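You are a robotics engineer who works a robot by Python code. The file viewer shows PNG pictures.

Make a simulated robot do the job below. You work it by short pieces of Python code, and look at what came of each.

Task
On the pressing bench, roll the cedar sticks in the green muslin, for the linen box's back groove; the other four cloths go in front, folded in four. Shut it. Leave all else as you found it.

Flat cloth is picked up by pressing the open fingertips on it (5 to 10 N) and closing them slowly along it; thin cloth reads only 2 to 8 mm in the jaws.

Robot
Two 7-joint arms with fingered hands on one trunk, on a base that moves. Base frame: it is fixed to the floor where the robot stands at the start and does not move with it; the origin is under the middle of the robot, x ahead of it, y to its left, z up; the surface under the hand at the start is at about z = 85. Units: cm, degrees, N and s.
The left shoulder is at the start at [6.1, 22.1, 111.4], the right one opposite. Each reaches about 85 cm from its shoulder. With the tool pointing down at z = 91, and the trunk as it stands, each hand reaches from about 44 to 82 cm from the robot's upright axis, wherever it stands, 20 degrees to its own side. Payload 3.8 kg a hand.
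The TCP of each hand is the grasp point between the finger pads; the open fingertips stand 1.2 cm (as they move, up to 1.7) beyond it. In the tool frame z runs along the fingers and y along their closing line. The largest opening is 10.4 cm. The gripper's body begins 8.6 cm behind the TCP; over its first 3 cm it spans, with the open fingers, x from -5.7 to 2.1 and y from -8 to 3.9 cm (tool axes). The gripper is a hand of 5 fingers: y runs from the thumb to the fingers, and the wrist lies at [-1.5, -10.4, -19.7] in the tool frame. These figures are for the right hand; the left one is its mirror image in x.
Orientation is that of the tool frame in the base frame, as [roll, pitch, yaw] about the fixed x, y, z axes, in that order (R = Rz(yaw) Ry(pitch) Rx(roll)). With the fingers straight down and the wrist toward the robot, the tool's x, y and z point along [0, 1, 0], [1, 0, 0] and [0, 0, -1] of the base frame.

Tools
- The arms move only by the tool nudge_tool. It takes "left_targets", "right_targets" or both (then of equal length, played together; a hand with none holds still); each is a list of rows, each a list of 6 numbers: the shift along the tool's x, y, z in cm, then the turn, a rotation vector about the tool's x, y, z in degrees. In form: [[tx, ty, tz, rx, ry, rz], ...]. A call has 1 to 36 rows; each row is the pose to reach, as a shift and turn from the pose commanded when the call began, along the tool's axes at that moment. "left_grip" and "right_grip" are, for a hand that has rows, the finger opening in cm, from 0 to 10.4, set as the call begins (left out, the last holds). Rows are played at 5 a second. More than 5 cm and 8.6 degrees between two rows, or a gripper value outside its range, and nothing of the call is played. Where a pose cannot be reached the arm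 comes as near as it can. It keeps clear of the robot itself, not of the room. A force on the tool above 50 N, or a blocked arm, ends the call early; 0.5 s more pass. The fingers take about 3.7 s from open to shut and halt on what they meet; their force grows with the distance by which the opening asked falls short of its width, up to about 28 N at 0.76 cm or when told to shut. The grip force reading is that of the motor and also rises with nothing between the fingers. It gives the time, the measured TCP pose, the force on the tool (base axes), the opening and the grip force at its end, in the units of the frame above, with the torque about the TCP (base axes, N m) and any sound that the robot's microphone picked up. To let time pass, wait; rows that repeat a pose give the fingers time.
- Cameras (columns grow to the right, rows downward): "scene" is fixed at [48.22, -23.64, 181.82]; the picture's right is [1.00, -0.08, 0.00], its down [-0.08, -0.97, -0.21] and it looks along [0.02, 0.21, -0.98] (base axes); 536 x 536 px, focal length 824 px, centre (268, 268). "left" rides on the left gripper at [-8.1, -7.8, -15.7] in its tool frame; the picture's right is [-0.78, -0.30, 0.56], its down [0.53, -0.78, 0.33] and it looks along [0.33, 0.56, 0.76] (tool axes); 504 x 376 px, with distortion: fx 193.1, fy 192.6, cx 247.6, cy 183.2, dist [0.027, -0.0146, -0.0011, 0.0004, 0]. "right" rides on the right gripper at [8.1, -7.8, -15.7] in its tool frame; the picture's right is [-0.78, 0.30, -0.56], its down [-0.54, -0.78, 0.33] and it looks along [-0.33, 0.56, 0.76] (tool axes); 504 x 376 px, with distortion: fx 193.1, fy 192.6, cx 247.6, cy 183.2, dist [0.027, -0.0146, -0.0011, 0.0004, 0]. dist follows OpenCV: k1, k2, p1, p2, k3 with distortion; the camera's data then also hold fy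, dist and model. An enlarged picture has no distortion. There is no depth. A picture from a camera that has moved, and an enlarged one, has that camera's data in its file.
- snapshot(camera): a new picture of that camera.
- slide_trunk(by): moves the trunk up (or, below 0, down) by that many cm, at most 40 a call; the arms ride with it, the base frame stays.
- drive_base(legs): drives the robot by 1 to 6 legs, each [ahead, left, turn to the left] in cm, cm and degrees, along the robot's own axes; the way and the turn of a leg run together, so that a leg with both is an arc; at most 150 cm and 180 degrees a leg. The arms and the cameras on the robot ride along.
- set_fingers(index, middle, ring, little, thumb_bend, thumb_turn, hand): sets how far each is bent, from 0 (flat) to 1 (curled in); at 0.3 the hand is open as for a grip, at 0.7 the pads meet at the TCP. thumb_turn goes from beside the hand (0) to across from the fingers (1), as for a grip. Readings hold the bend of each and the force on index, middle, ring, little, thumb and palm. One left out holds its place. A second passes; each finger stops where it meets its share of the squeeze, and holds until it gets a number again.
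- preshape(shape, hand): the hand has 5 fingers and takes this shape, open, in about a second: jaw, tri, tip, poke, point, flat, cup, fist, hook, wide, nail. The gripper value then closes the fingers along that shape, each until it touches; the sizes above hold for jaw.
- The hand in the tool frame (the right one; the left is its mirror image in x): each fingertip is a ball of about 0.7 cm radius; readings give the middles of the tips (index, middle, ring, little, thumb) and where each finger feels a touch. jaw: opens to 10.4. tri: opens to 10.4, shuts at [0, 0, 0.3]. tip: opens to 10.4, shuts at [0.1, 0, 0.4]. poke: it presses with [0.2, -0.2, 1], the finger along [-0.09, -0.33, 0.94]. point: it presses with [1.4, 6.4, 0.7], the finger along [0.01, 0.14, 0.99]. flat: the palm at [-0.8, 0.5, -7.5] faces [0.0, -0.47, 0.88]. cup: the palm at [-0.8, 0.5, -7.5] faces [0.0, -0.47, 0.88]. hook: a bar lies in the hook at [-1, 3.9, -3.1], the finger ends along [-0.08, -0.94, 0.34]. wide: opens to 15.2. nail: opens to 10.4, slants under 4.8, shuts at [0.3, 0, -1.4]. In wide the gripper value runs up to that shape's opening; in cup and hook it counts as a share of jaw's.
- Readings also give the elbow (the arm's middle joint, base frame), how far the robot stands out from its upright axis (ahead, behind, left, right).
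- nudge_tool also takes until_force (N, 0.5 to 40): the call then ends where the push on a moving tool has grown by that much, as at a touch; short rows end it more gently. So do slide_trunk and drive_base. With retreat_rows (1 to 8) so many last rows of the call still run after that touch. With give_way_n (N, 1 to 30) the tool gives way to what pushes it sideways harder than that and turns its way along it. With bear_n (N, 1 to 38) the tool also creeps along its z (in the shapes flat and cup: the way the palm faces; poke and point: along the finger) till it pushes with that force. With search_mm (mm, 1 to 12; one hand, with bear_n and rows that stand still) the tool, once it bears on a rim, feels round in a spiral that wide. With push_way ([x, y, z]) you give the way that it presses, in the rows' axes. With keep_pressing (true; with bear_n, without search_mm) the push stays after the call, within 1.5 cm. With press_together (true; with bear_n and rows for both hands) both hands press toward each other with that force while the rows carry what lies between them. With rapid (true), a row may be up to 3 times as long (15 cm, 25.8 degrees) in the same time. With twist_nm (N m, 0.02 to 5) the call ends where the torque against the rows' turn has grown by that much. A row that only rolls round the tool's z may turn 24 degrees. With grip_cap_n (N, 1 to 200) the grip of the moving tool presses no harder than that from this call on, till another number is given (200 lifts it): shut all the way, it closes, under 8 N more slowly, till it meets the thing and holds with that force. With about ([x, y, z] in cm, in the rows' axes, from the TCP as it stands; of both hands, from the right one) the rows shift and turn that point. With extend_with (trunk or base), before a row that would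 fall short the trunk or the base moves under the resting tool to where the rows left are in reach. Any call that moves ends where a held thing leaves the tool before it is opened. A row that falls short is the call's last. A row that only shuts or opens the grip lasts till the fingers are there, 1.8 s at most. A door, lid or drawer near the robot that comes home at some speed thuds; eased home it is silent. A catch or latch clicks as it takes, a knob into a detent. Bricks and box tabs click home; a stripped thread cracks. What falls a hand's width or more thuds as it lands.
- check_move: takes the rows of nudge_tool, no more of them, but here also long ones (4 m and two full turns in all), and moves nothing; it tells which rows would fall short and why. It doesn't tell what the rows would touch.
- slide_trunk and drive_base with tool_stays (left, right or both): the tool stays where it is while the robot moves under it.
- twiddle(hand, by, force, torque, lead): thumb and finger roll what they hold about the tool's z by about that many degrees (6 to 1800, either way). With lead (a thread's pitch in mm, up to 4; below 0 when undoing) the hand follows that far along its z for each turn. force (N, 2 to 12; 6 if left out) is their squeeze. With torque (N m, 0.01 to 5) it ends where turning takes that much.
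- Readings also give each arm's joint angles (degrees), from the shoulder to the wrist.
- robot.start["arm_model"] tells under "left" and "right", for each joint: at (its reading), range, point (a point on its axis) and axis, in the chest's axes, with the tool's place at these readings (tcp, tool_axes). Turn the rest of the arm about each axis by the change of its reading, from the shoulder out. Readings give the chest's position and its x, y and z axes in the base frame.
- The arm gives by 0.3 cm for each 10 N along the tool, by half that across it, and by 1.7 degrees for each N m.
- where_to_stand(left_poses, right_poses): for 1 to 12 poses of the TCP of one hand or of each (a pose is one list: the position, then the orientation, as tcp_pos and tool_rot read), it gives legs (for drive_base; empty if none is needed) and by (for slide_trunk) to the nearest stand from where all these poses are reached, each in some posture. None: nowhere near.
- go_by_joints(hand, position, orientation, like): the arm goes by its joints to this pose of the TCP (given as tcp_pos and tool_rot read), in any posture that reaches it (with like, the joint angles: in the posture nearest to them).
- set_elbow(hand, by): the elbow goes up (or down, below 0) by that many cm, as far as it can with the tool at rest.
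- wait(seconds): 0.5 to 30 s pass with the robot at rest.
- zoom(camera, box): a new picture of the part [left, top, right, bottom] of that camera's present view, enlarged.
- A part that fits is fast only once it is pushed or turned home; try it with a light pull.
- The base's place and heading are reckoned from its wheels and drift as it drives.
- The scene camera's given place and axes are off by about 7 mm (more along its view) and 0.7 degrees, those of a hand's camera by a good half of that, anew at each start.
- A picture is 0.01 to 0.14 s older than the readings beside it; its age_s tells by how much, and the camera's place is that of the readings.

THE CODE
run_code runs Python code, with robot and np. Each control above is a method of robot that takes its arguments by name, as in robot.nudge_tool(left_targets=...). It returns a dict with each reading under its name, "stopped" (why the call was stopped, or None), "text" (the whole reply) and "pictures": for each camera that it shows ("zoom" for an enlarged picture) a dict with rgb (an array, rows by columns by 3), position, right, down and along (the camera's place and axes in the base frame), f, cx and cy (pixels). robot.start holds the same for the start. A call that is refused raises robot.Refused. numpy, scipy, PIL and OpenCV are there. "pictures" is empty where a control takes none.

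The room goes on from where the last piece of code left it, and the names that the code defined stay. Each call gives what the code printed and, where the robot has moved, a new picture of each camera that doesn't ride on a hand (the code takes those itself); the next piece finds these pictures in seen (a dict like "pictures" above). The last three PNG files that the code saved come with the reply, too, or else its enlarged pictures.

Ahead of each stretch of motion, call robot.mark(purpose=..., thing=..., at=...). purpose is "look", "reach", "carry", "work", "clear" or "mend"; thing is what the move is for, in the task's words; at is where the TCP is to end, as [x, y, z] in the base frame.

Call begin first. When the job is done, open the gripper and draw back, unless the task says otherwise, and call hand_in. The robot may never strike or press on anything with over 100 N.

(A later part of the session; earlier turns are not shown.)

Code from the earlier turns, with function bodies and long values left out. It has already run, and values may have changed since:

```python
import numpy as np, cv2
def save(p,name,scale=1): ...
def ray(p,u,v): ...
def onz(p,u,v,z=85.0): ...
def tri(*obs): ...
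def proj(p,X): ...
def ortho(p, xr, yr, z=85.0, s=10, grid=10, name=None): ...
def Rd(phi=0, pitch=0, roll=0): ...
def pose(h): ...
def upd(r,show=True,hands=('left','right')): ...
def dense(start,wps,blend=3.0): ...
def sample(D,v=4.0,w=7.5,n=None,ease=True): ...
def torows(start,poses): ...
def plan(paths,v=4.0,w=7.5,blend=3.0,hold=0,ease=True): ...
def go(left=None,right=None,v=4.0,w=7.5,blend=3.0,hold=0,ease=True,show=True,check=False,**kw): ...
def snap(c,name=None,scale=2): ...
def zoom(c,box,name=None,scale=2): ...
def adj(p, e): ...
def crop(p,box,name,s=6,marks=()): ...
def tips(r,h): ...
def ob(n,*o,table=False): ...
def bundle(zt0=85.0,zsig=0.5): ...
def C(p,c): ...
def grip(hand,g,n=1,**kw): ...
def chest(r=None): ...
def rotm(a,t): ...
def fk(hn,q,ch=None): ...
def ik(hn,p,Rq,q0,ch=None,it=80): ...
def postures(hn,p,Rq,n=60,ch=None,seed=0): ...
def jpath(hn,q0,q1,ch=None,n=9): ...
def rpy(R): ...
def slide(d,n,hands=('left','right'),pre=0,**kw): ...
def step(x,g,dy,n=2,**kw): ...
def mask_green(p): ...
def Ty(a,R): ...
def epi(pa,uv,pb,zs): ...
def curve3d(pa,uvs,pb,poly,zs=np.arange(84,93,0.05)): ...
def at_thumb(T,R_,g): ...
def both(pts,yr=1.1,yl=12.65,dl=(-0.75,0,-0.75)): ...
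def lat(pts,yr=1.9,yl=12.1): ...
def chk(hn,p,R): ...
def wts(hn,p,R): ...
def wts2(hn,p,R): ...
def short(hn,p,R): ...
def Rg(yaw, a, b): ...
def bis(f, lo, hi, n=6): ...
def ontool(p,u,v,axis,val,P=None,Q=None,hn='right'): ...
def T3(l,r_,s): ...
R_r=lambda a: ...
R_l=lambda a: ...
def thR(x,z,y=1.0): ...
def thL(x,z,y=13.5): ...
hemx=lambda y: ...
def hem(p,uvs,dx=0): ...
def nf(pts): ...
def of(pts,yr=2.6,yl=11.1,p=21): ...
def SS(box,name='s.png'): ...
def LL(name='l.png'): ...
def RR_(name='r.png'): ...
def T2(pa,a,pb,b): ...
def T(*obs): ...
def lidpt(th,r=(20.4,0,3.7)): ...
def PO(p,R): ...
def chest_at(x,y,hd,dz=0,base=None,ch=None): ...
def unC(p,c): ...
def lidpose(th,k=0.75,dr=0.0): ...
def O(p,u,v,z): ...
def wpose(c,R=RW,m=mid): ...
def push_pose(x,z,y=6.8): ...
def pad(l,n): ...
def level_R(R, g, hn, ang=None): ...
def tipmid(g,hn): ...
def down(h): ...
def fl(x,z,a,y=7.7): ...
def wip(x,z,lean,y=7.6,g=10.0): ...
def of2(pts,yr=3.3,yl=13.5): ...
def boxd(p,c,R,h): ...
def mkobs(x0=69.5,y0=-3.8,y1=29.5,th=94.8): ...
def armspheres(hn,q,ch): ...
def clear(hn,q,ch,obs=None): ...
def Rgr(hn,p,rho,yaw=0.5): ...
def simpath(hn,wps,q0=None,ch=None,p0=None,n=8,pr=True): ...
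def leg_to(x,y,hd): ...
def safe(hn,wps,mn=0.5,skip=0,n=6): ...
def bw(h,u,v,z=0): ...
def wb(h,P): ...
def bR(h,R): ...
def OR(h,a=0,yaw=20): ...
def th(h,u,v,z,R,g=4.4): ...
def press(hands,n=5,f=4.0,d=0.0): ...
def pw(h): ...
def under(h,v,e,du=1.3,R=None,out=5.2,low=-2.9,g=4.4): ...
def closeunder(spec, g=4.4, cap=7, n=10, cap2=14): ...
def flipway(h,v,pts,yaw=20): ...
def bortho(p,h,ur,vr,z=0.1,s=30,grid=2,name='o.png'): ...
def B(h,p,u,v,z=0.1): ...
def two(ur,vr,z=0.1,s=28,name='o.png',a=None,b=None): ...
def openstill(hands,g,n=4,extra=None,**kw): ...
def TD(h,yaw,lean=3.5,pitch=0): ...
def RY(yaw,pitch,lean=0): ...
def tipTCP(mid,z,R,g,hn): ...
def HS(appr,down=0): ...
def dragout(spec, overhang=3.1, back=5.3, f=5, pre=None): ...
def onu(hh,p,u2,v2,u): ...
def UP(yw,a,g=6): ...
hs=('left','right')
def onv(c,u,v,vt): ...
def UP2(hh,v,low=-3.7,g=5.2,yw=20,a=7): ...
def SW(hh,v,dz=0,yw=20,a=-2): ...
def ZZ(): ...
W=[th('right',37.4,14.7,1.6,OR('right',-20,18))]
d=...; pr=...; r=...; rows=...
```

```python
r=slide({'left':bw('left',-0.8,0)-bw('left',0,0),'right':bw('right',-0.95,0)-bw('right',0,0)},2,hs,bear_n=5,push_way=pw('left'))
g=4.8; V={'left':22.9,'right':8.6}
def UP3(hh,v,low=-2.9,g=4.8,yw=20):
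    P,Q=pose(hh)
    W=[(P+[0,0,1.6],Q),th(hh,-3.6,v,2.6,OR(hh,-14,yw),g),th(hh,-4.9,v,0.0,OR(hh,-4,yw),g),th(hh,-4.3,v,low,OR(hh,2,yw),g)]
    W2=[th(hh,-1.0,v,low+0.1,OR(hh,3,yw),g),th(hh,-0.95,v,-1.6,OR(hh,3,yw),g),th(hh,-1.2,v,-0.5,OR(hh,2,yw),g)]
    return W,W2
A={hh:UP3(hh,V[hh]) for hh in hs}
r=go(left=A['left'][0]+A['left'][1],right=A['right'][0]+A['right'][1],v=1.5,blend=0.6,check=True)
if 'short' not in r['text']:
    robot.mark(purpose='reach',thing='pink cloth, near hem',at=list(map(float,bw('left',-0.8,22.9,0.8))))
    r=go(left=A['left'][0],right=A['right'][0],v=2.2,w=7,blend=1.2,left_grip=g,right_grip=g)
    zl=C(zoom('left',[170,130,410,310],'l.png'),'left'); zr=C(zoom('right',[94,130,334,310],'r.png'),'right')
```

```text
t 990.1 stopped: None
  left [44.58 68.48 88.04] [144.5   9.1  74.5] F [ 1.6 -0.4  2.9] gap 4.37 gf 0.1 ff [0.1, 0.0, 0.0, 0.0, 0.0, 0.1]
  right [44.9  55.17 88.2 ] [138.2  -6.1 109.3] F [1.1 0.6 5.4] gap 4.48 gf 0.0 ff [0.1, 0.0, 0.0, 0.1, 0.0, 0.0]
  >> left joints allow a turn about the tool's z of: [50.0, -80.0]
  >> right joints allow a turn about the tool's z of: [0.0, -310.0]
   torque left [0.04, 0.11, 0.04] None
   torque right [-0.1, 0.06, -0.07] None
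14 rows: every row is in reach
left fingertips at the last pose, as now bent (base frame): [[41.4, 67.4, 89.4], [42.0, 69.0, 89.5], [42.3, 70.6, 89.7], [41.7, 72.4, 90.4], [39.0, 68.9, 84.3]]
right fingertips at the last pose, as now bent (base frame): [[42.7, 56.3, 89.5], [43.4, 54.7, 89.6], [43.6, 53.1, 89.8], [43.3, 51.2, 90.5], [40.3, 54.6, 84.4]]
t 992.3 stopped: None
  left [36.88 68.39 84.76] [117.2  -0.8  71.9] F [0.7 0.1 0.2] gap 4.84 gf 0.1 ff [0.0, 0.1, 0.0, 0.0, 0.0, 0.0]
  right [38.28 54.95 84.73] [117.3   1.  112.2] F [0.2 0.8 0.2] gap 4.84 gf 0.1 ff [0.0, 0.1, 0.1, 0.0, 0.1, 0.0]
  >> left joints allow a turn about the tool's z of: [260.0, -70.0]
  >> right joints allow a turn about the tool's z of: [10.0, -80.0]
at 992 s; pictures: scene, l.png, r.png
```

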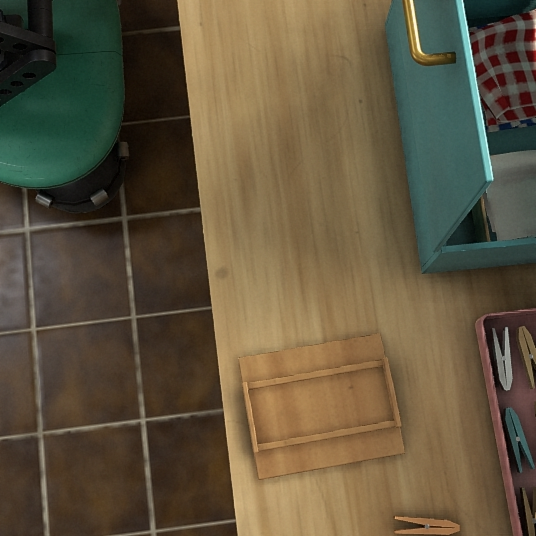

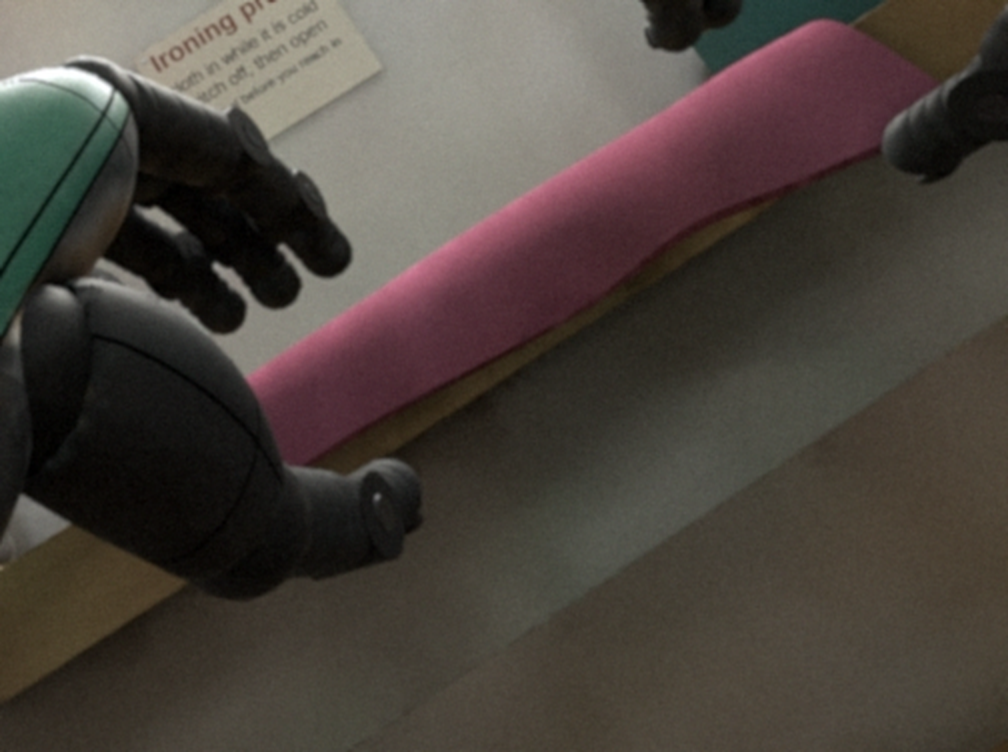

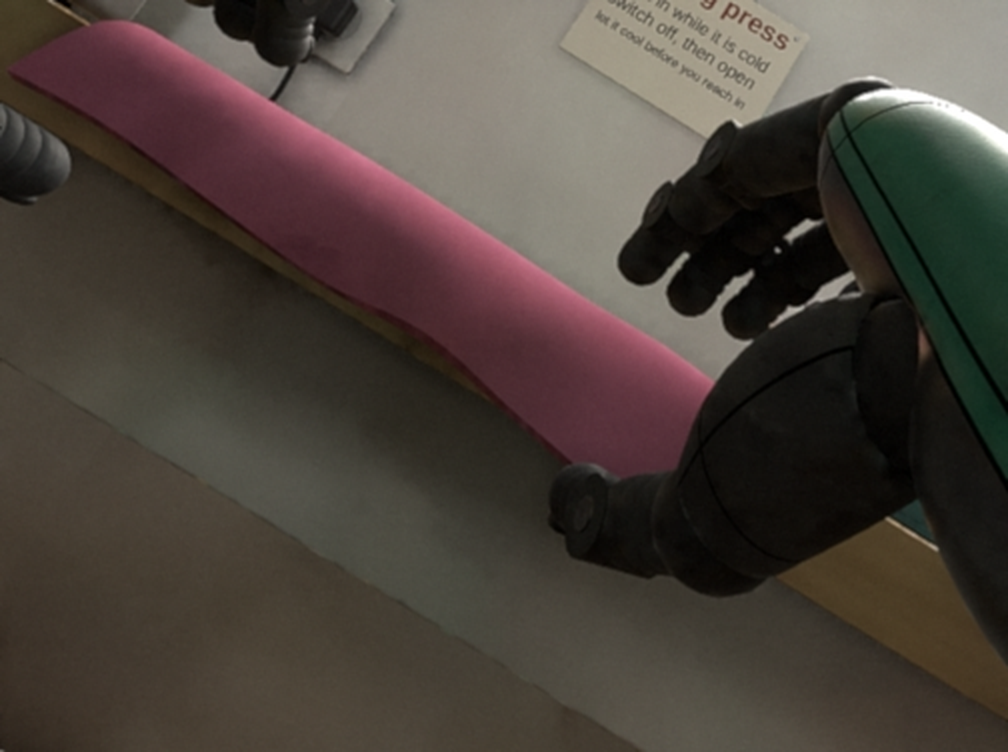

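```python
print(wb('left',zl['position']),wb('right',zr['position']))
X,e=T((zl,665,248),(zr,428,333)); print('kink',wb('right',X),e)
X,e=T((pr,20,346),(zr,8,73)); print('corner (moved 0.8)',wb('right',X),e)
for u in (-0.3,-1,-1.5): print(u,onu('left',zl,360,432,u),onu('right',zr,565,458,u))
print(onu('left',zl,20,686,0),onu('left',zl,30,552,0),onu('right',zr,1000,720,0),onu('right',zr,910,532,0))
```

```text
[-22.55  21.13   0.1 ] [-22.74  10.59   0.23]
kink [-1.95 13.83 -1.99] [0.04, 0.04]
corner (moved 0.8) [ 0.05 27.81 -2.42] [0.05, 0.05]
-0.3 [-0.3  23.11 -1.81] [-0.3   9.15 -3.04]
-1 [-1.   23.04 -1.75] [-1.    9.2  -2.94]
-1.5 [-1.5 23.  -1.7] [-1.5   9.23 -2.86]
[-0.   34.42 -2.8 ] [-0.   32.55  0.08] [-0.   -4.62 -2.73] [ 0.   -0.04  0.23]
at 992 s; pictures: none, as the robot has not moved
```

```python
g=7.0
def tl(u,z,a=3): return th('left',u,22.9,z,OR('left',a),g)
def tr(u,z,a=0): return th('right',u,8.6,z,OR('right',a),g)
WL=[tl(-3.3,-3.3),tl(-0.9,-3.3),tl(-0.85,-2.7)]; WL2=[tl(-0.9,-2.0),tl(-1.2,-1.2),tl(-1.6,-0.4)]
WR=[tr(-3.2,-4.7,2),tr(0.4,-4.75),tr(0.3,-4.0)]; WR2=[tr(-0.2,-3.7),tr(-0.8,-3.15),tr(-1.2,-2.4,1),tr(-1.6,-1.4,2),tr(-1.8,-0.4,3)]
r=go(left=WL+WL2,right=WR+WR2,v=1.2,blend=0.3,check=True)
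if 'short' not in r['text']:
    r=go(left=WL,right=WR,v=1.3,w=5,blend=0.4,left_grip=g,right_grip=g,until_force=5)
    if not r['stopped']:
        r=go(left=WL2,right=WR2,v=0.8,w=4,blend=0.3,until_force=6)
    for hh in hs: print(hh,wb(hh,tips(r,hh)[4]))
    zl,zr=ZZ()
```

```text
10 rows: every row is in reach
left fingertips at the last pose, as now bent (base frame): [[41.5, 67.1, 90.9], [42.0, 68.7, 90.9], [42.2, 70.3, 91.1], [41.7, 72.2, 91.9], [39.0, 68.7, 85.3]]
right fingertips at the last pose, as now bent (base frame): [[42.6, 56.4, 91.0], [43.2, 54.8, 91.1], [43.5, 53.2, 91.4], [43.2, 51.4, 92.1], [40.2, 54.7, 85.4]]
t 995.8 stopped: None
  left [40.79 68.31 86.01] [116.4  -1.   72.5] F [-0.9 -0.5  0.5] gap 7.06 gf 0.0 ff [0.0, 0.1, 0.0, 0.0, 1.3, 0.0]
  right [43.53 55.28 84.78] [118.8  -0.4 112.2] F [0.1 0.7 0.1] gap 7.03 gf 0.1 ff [0.0, 0.0, 0.0, 0.0, 0.0, 0.1]
  >> left joints allow a turn about the tool's z of: [270.0, -70.0]
  >> right joints allow a turn about the tool's z of: [10.0, -80.0]
t 998.1 stopped: None
  left [39.99 68.29 88.3 ] [116.  -1.  72.] F [ 0.2 -0.3  0.5] gap 6.97 gf 0.0 ff [0.1, 0.1, 0.0, 0.0, 0.0, 0.1]
  right [41.26 55.22 88.47] [116.7   1.3 112.1] F [0.1 0.7 0.1] gap 6.97 gf 0.0 ff [0.0, 0.0, 0.1, 0.1, 0.0, 0.0]
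  >> left joints allow a turn about the tool's z of: [270.0, -70.0]
  >> right joints allow a turn about the tool's z of: [10.0, -80.0]
left [-1.6  22.97 -0.5 ]
right [-1.83  8.58 -0.41]
at 998 s; pictures: scene, l.png, r.png
```

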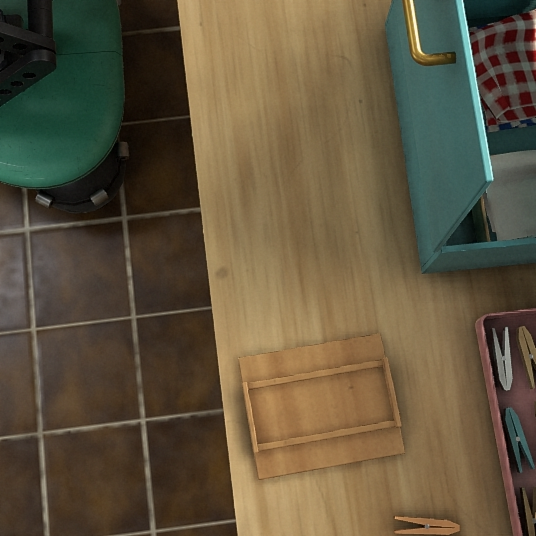

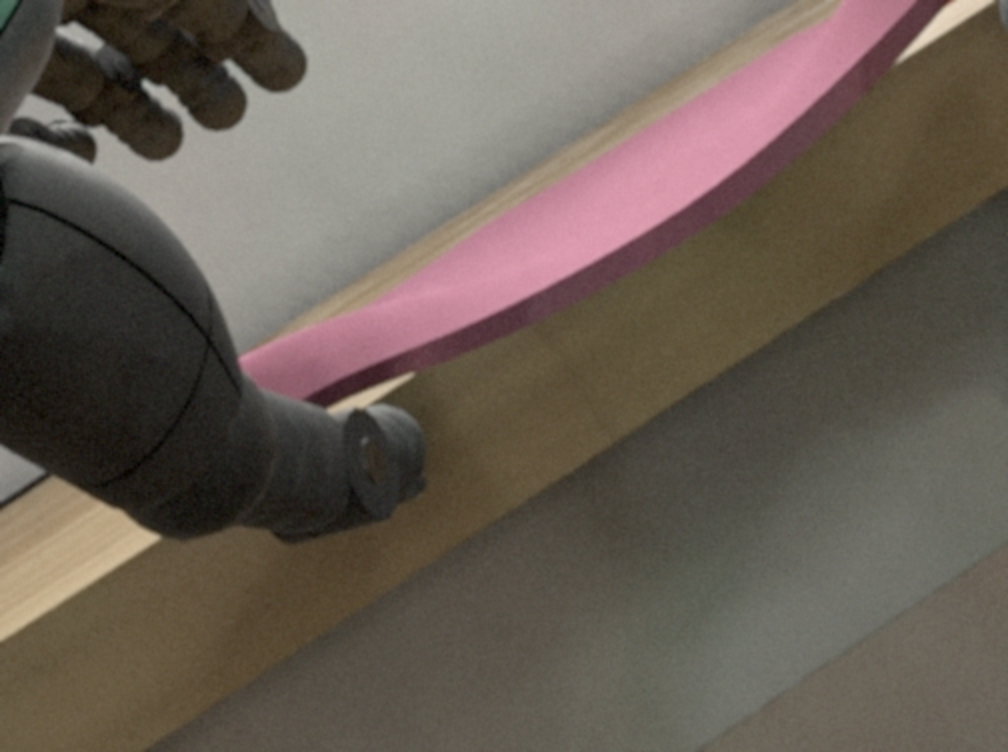

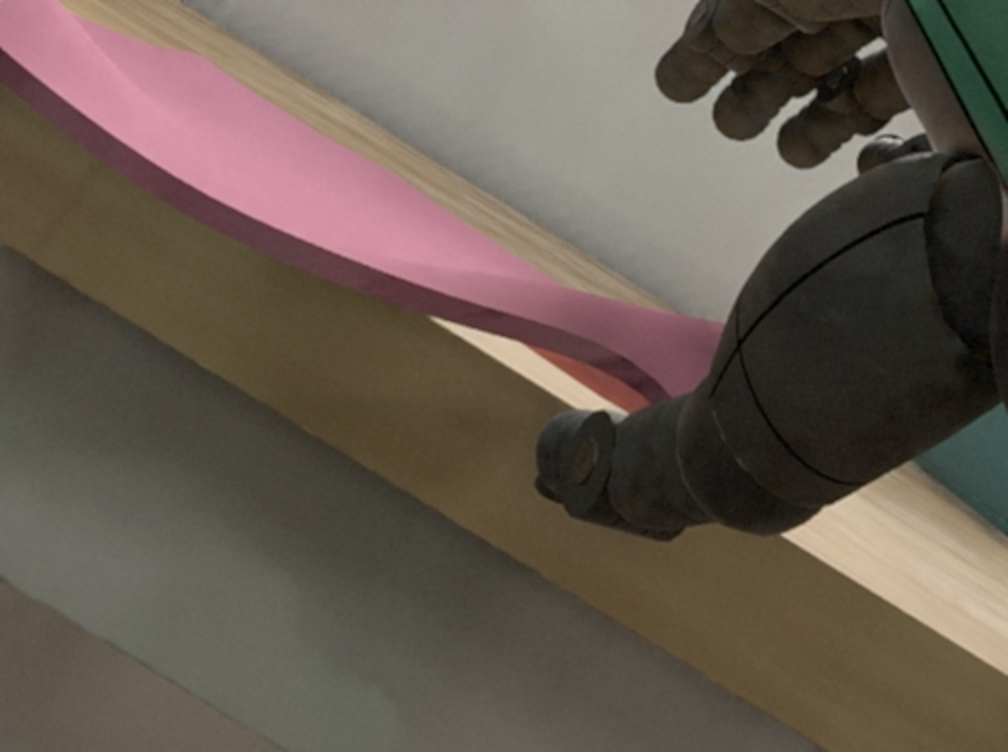

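```python
r=closeunder({'left':(bw('left',-1.8,22.9,0.0),OR('left',3)),'right':(bw('right',-2.1,8.6,0.05),OR('right',3))},g=7.0,n=12,cap=8)
for hh in hs: print(wb(hh,tips(r,hh)))
zl=C(zoom('left',[330,80,504,210],'l.png'),'left'); zr=C(zoom('right',[0,80,174,210],'r.png'),'right')
```

```text
t 1001.5 stopped: None
  left [38.4  68.76 85.77] [116.2  -1.1  72.3] F [ 0.6 -0.6  1.6] gap 0.0 gf 7.6 ff [0.1, 0.0, 0.0, 0.0, 0.0, 0.0]
  right [39.53 54.54 85.86] [116.    1.1 112.2] F [0.5 1.  1.1] gap 0.0 gf 7.9 ff [0.0, 0.1, 0.0, 0.0, 0.1, 0.0]
  >> left joints allow a turn about the tool's z of: [260.0, -70.0]
  >> right joints allow a turn about the tool's z of: [10.0, -80.0]
[[-1.44 22.14  0.97]
 [-0.57 23.59  1.2 ]
 [-0.58 25.42  1.09]
 [-1.25 27.02  1.73]
 [-1.77 22.92 -0.23]]
[[-1.69  9.48  1.09]
 [-1.19  7.75  1.03]
 [-1.02  6.14  0.98]
 [ 0.12  4.91  5.5 ]
 [-2.18  8.5  -0.32]]
at 1002 s; pictures: scene, l.png, r.png
```

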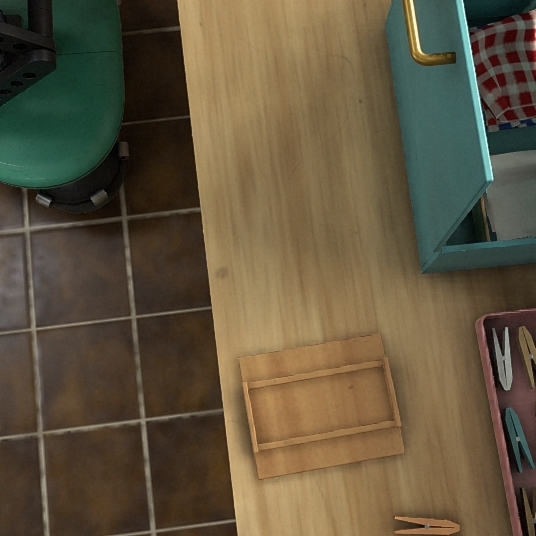

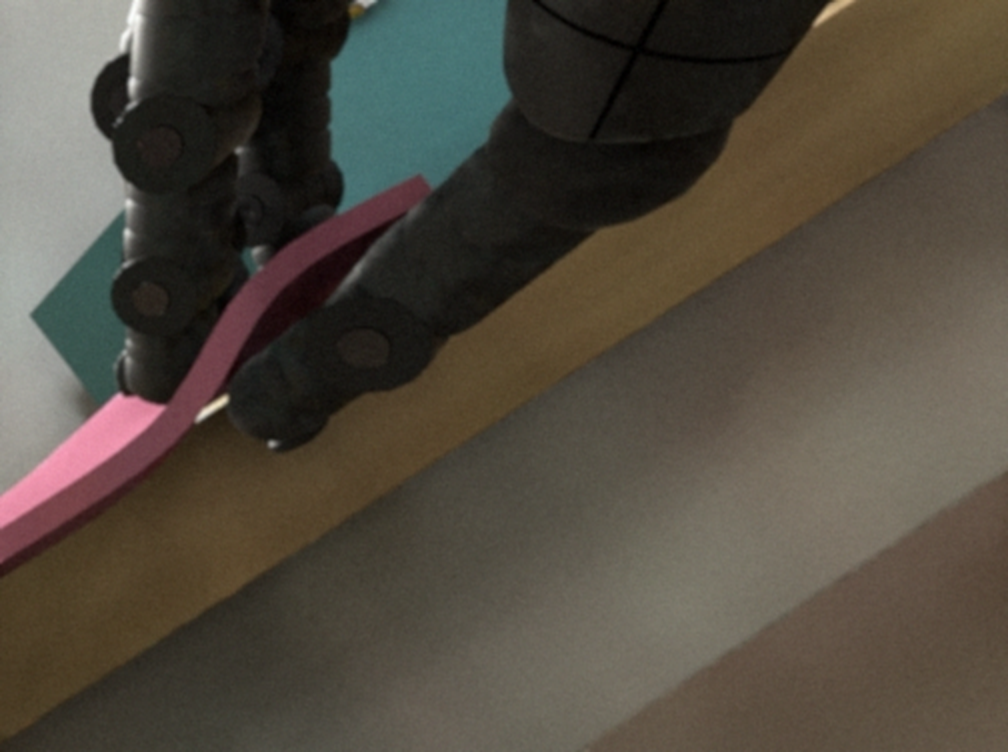

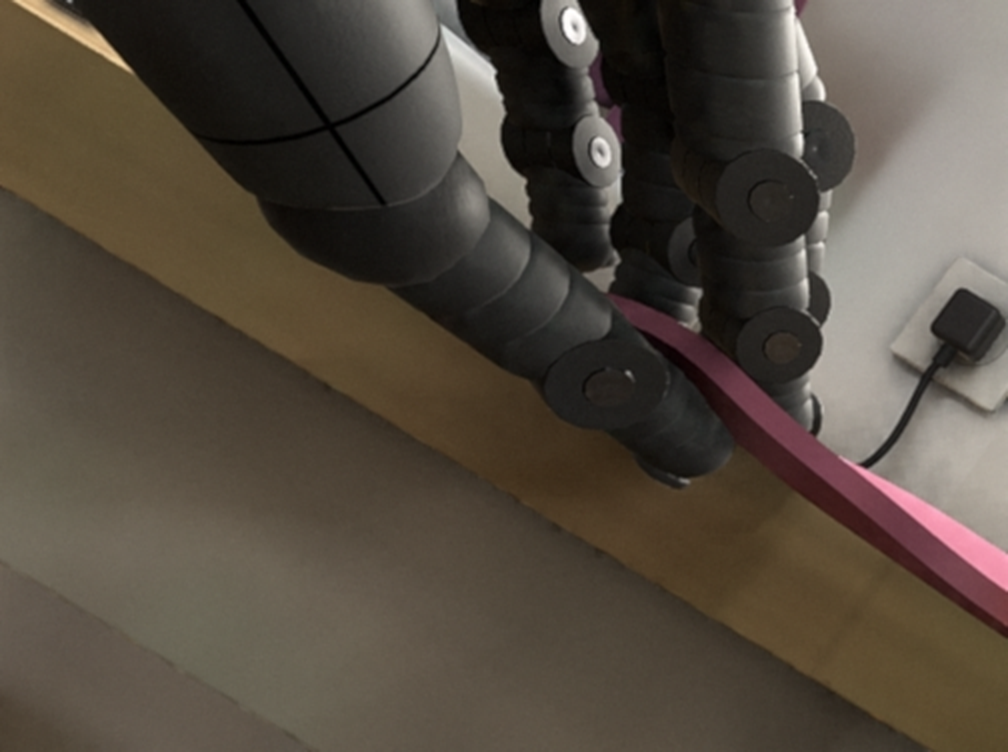

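```python
vL,vR=22.9,8.6
pts=[(-0.6,3.8,-12,0),(2.8,6.8,-30,0),(7,7.7,-48,0),(10.4,6.5,-62,0),(12.4,4.5,-74,0)]
WL=flipway('left',vL,pts); WR=flipway('right',vR,pts)
r=go(left=WL,right=WR,check=True); ok=safe('right',WR,2.0)
if ok and 'short' not in r['text']:
    robot.mark(purpose='work',thing='pink cloth (first fold)',at=list(map(float,bw('left',15,vL,2.4))))
    r=go(left=WL,right=WR,v=2.0,w=6,blend=2.5,grip_cap_n=11,left_grip=0,right_grip=0)
    for hh in hs: print(wb(hh,tips(r,hh)))
    pl=LL(); pr=RR_(); two((2,22),(2,30),0.4,s=30)
```

```text
12 rows: every row is in reach
left fingertips at the last pose, as now bent (base frame): [[52.5, 68.5, 89.1], [52.8, 70.1, 88.2], [52.7, 71.9, 88.2], [53.1, 73.6, 88.9], [51.4, 69.3, 89.1]]
right fingertips at the last pose, as now bent (base frame): [[54.1, 55.9, 89.1], [54.4, 54.3, 88.5], [54.3, 52.6, 88.4], [59.0, 51.6, 88.2], [52.6, 55.0, 89.3]]
worst (10.1, 'flange', 'bench') err 0.03
t 1005.2 stopped: None
  left [52.48 69.25 89.23] [-167.8   19.1   86.3] F [ 0.1 -2.4  0.6] gap 0.0 gf 10.8 ff [0.0, 0.0, 0.0, 0.0, 0.1, 0.1]
  right [54.03 55.15 89.41] [-168.   -19.6   97.9] F [0.3 2.7 0. ] gap 0.0 gf 11.0 ff [0.0, 0.0, 0.0, 0.0, 0.1, 0.1]
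  >> left joints allow a turn about the tool's z of: [140.0, -150.0]
  >> right joints allow a turn about the tool's z of: [50.0, -130.0]
[[12.52 22.24  4.21]
 [12.8  23.6   3.52]
 [12.77 25.45  3.56]
 [13.26 26.97  4.19]
 [11.51 22.87  4.26]]
[[12.62  9.45  4.35]
 [12.69  7.8   3.76]
 [12.72  6.2   3.51]
 [17.37  4.96  3.38]
 [11.01  8.54  4.36]]
at 1005 s; pictures: scene, l.png, r.png, o.png
```

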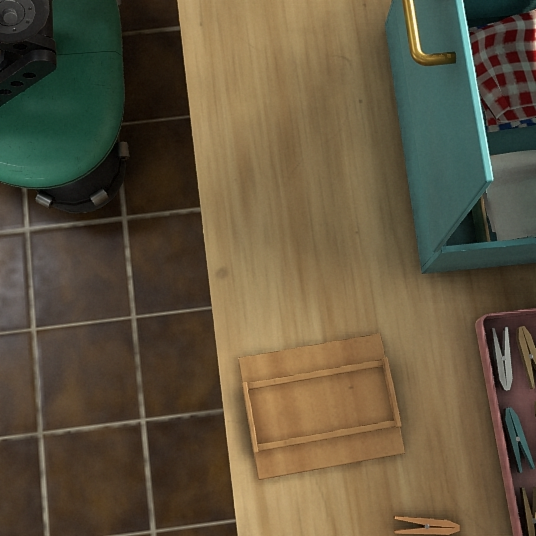

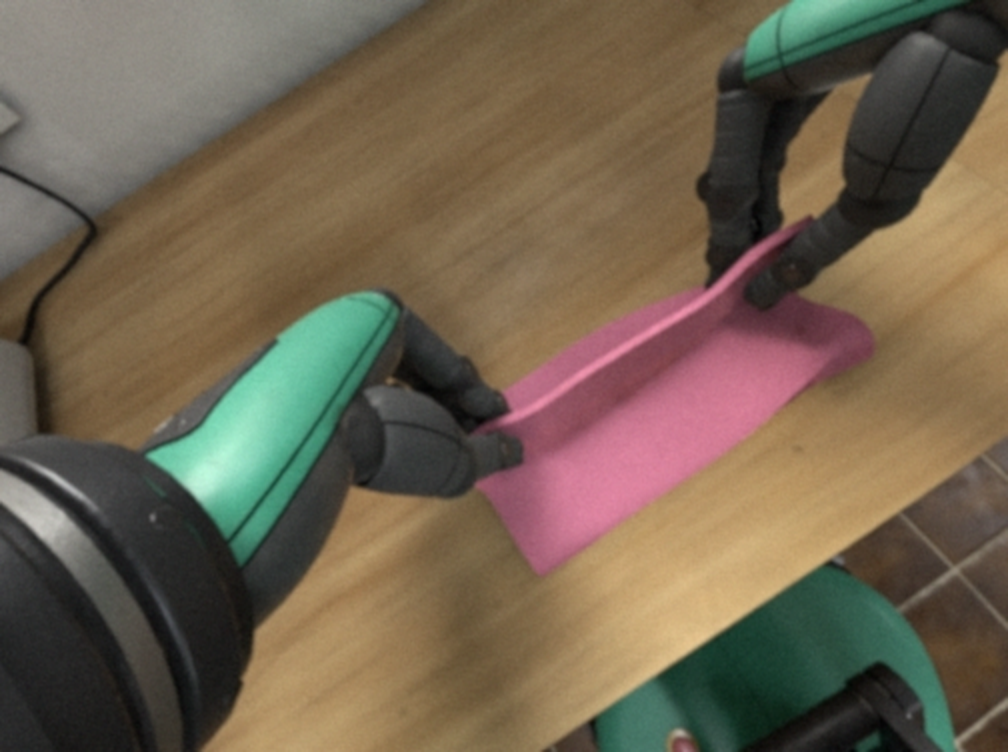

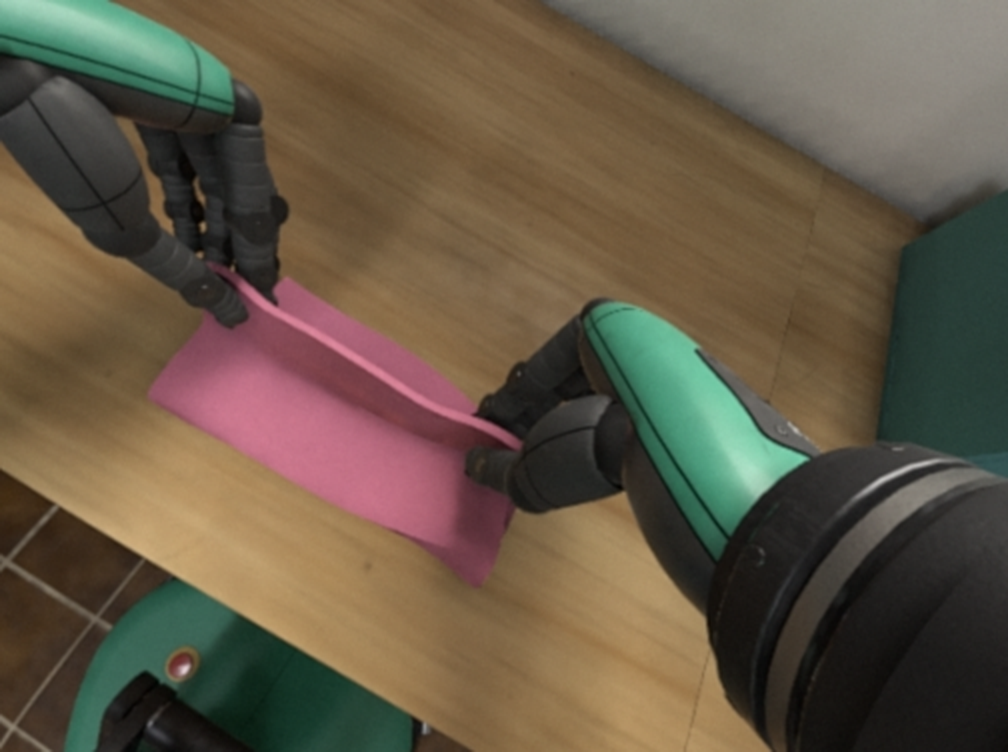

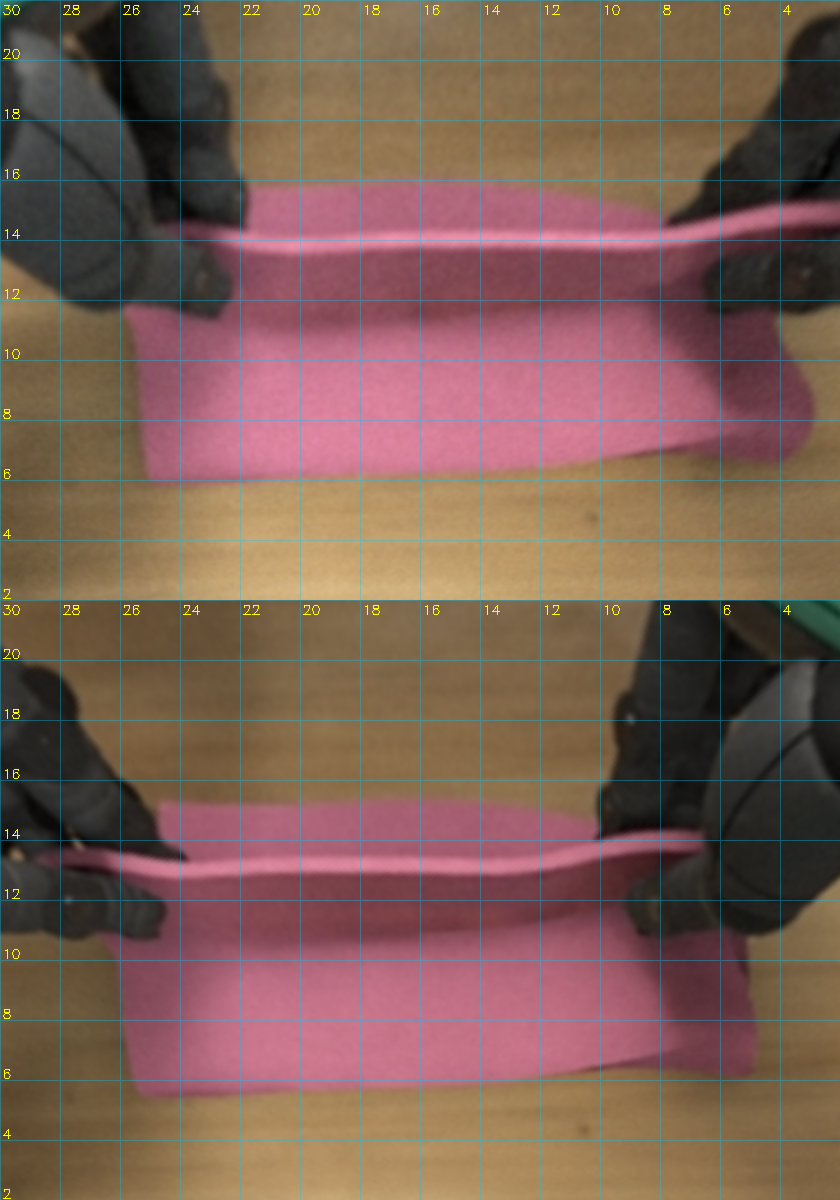

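```python
vL,vR=22.65,8.85
WL=flipway('left',vL,[(10.6,6.2,-63,0),(9.0,6.8,-56,0)]); WR=flipway('right',vR,[(9.4,6.3,-61,0),(6.6,6.9,-50,0)])
r=go(left=WL,right=WR,check=True)
if 'short' not in r['text']:
    robot.mark(purpose='mend',thing='pink cloth (first fold)',at=list(map(float,bw('left',14,vL,2.4))))
    r=go(left=WL,right=WR,v=1.6,w=6,blend=1.2)
    pl=LL(); pr=RR_(); two((2,22),(2,30),0.4,s=30)
```

```text
5 rows: every row is in reach
left fingertips at the last pose, as now bent (base frame): [[49.3, 68.4, 91.4], [49.6, 69.9, 90.9], [49.5, 71.7, 90.8], [49.8, 73.3, 91.6], [48.2, 69.0, 91.1]]
right fingertips at the last pose, as now bent (base frame): [[48.3, 55.8, 91.6], [48.6, 54.1, 91.1], [48.8, 52.5, 91.0], [53.1, 51.5, 92.7], [46.8, 54.8, 91.1]]
t 1006.9 stopped: None
  left [49.08 69.03 91.61] [173.1  16.7  80.9] F [ 0.2 -1.5  0.1] gap 0.0 gf 11.2 ff [0.0, 0.0, 0.1, 0.1, 0.0, 0.0]
  right [48.17 55.04 91.76] [167.1 -14.9 105.7] F [0.7 2.2 0.1] gap 0.0 gf 10.5 ff [0.1, 0.1, 0.0, 0.0, 0.0, 0.0]
  >> left joints allow a turn about the tool's z of: [220.0, -60.0]
  >> right joints allow a turn about the tool's z of: [70.0, -230.0]
at 1007 s; pictures: scene, l.png, r.png, o.png
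```

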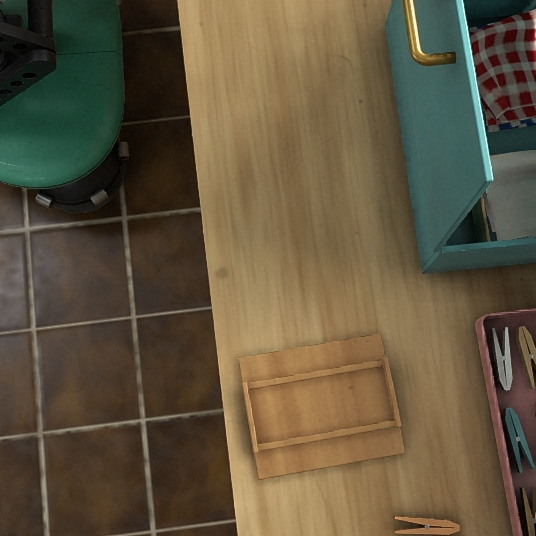

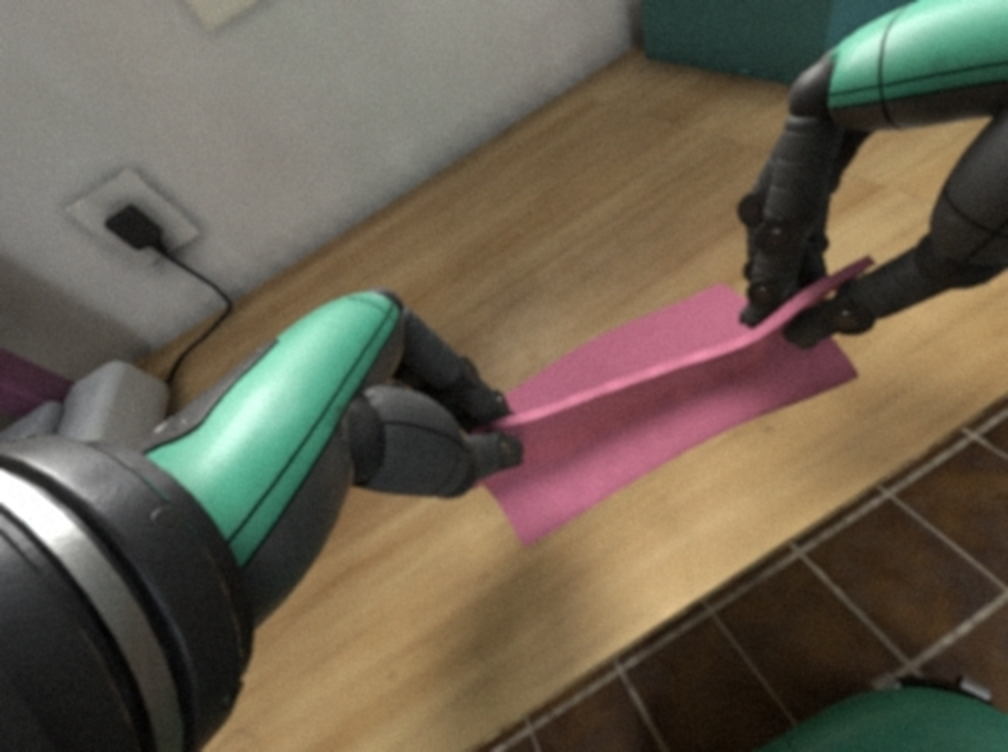

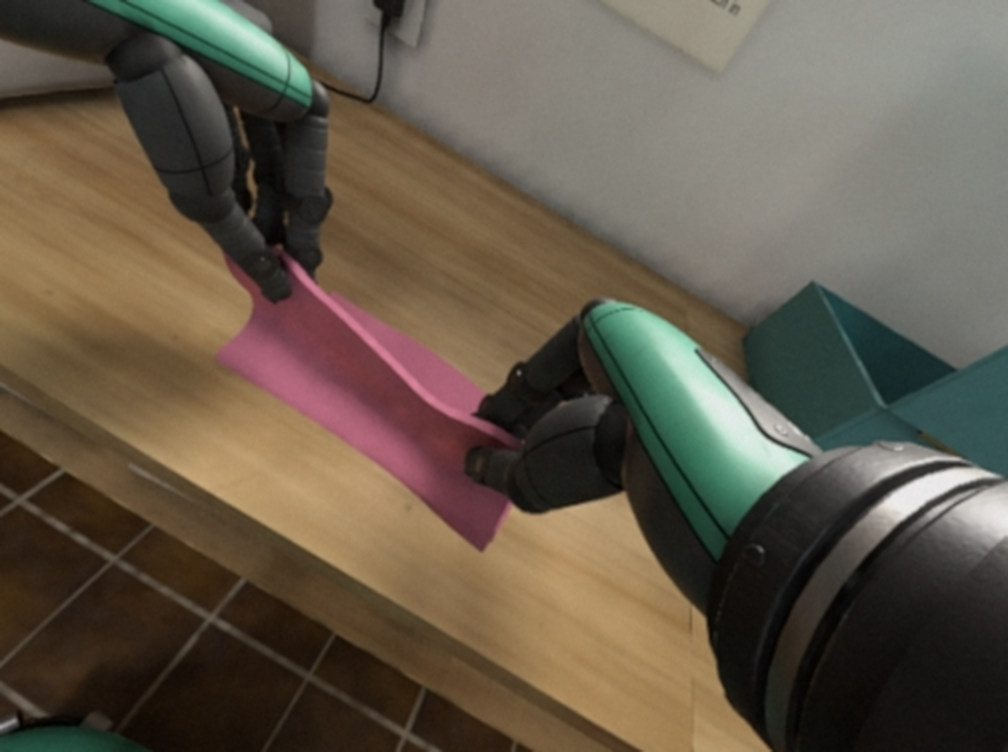

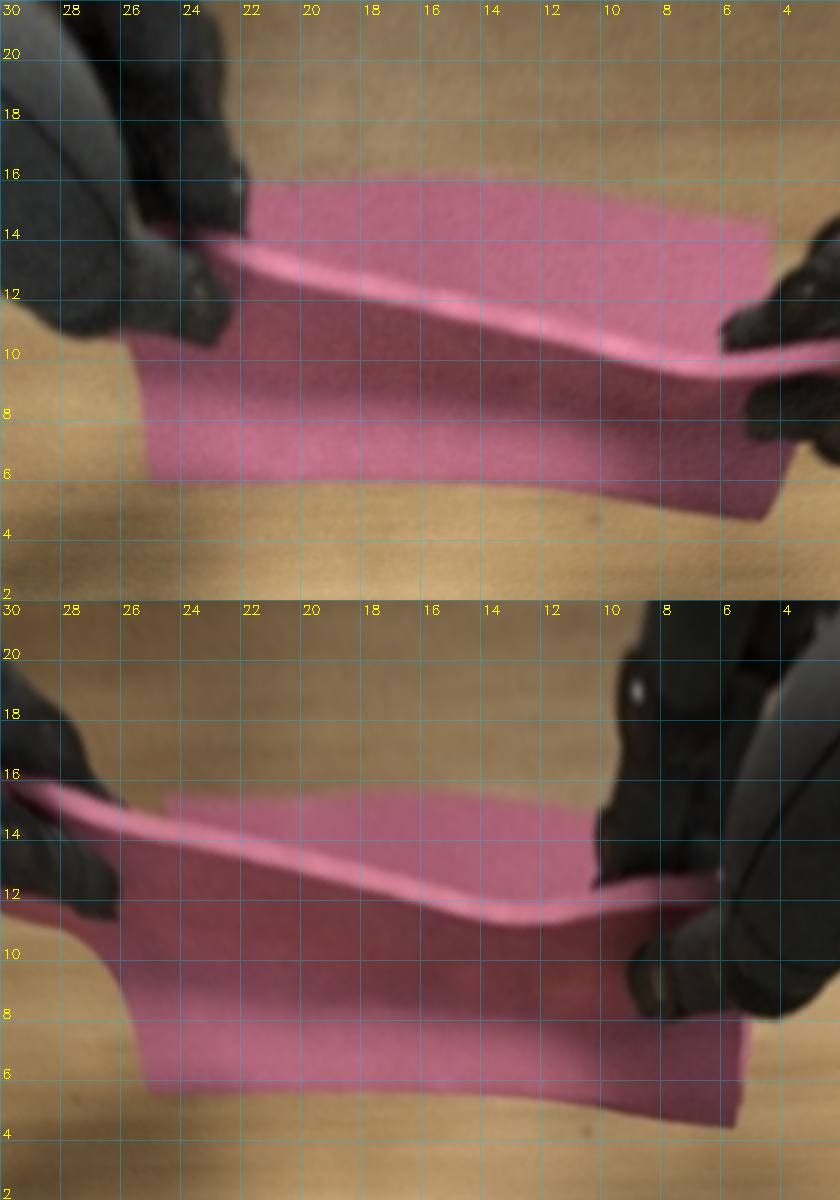

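```python
WL=[(bw('left',11.6,22.3,5.2),OR('left',-68)),(bw('left',13.3,22.0,3.5),OR('left',-79)),(bw('left',14.1,21.9,2.4),OR('left',-85))]
WR=[(bw('right',9.3,8.5,5.3),OR('right',-64)),(bw('right',11.2,8.2,3.7),OR('right',-75)),(bw('right',12.1,8.1,2.7),OR('right',-79))]
r=go(left=WL,right=WR,check=True)
if 'short' not in r['text']:
    robot.mark(purpose='work',thing='pink cloth (first fold)',at=list(map(float,WL[-1][0])))
    r=go(left=WL,right=WR,v=1.4,w=6,blend=1)
    pl=LL(); pr=RR_(); two((2,22),(2,30),0.4,s=30)
```

```text
6 rows: every row is in reach
left fingertips at the last pose, as now bent (base frame): [[54.3, 67.8, 86.9], [54.3, 69.2, 86.1], [54.1, 71.1, 86.2], [54.8, 72.7, 86.7], [53.2, 68.4, 87.2]]
right fingertips at the last pose, as now bent (base frame): [[53.7, 55.3, 87.4], [53.9, 53.6, 86.8], [53.8, 52.0, 86.6], [58.5, 51.0, 86.0], [52.3, 54.4, 87.6]]
t 1008.9 stopped: None
  left [54.18 68.39 87.14] [-156.3   19.9   90.1] F [-0.2 -1.2  0.5] gap 0.0 gf 11.1 ff [0.0, 0.1, 0.0, 0.0, 0.0, 0.0]
  right [53.58 54.59 87.58] [-162.4  -19.8   96.1] F [0.3 1.7 1. ] gap 0.0 gf 11.0 ff [0.0, 0.0, 0.0, 0.0, 0.1, 0.1]
  >> left joints allow a turn about the tool's z of: [100.0, -110.0]
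  >> right joints allow a turn about the tool's z of: [50.0, -110.0]
at 1009 s; pictures: scene, l.png, r.png, o.png
```

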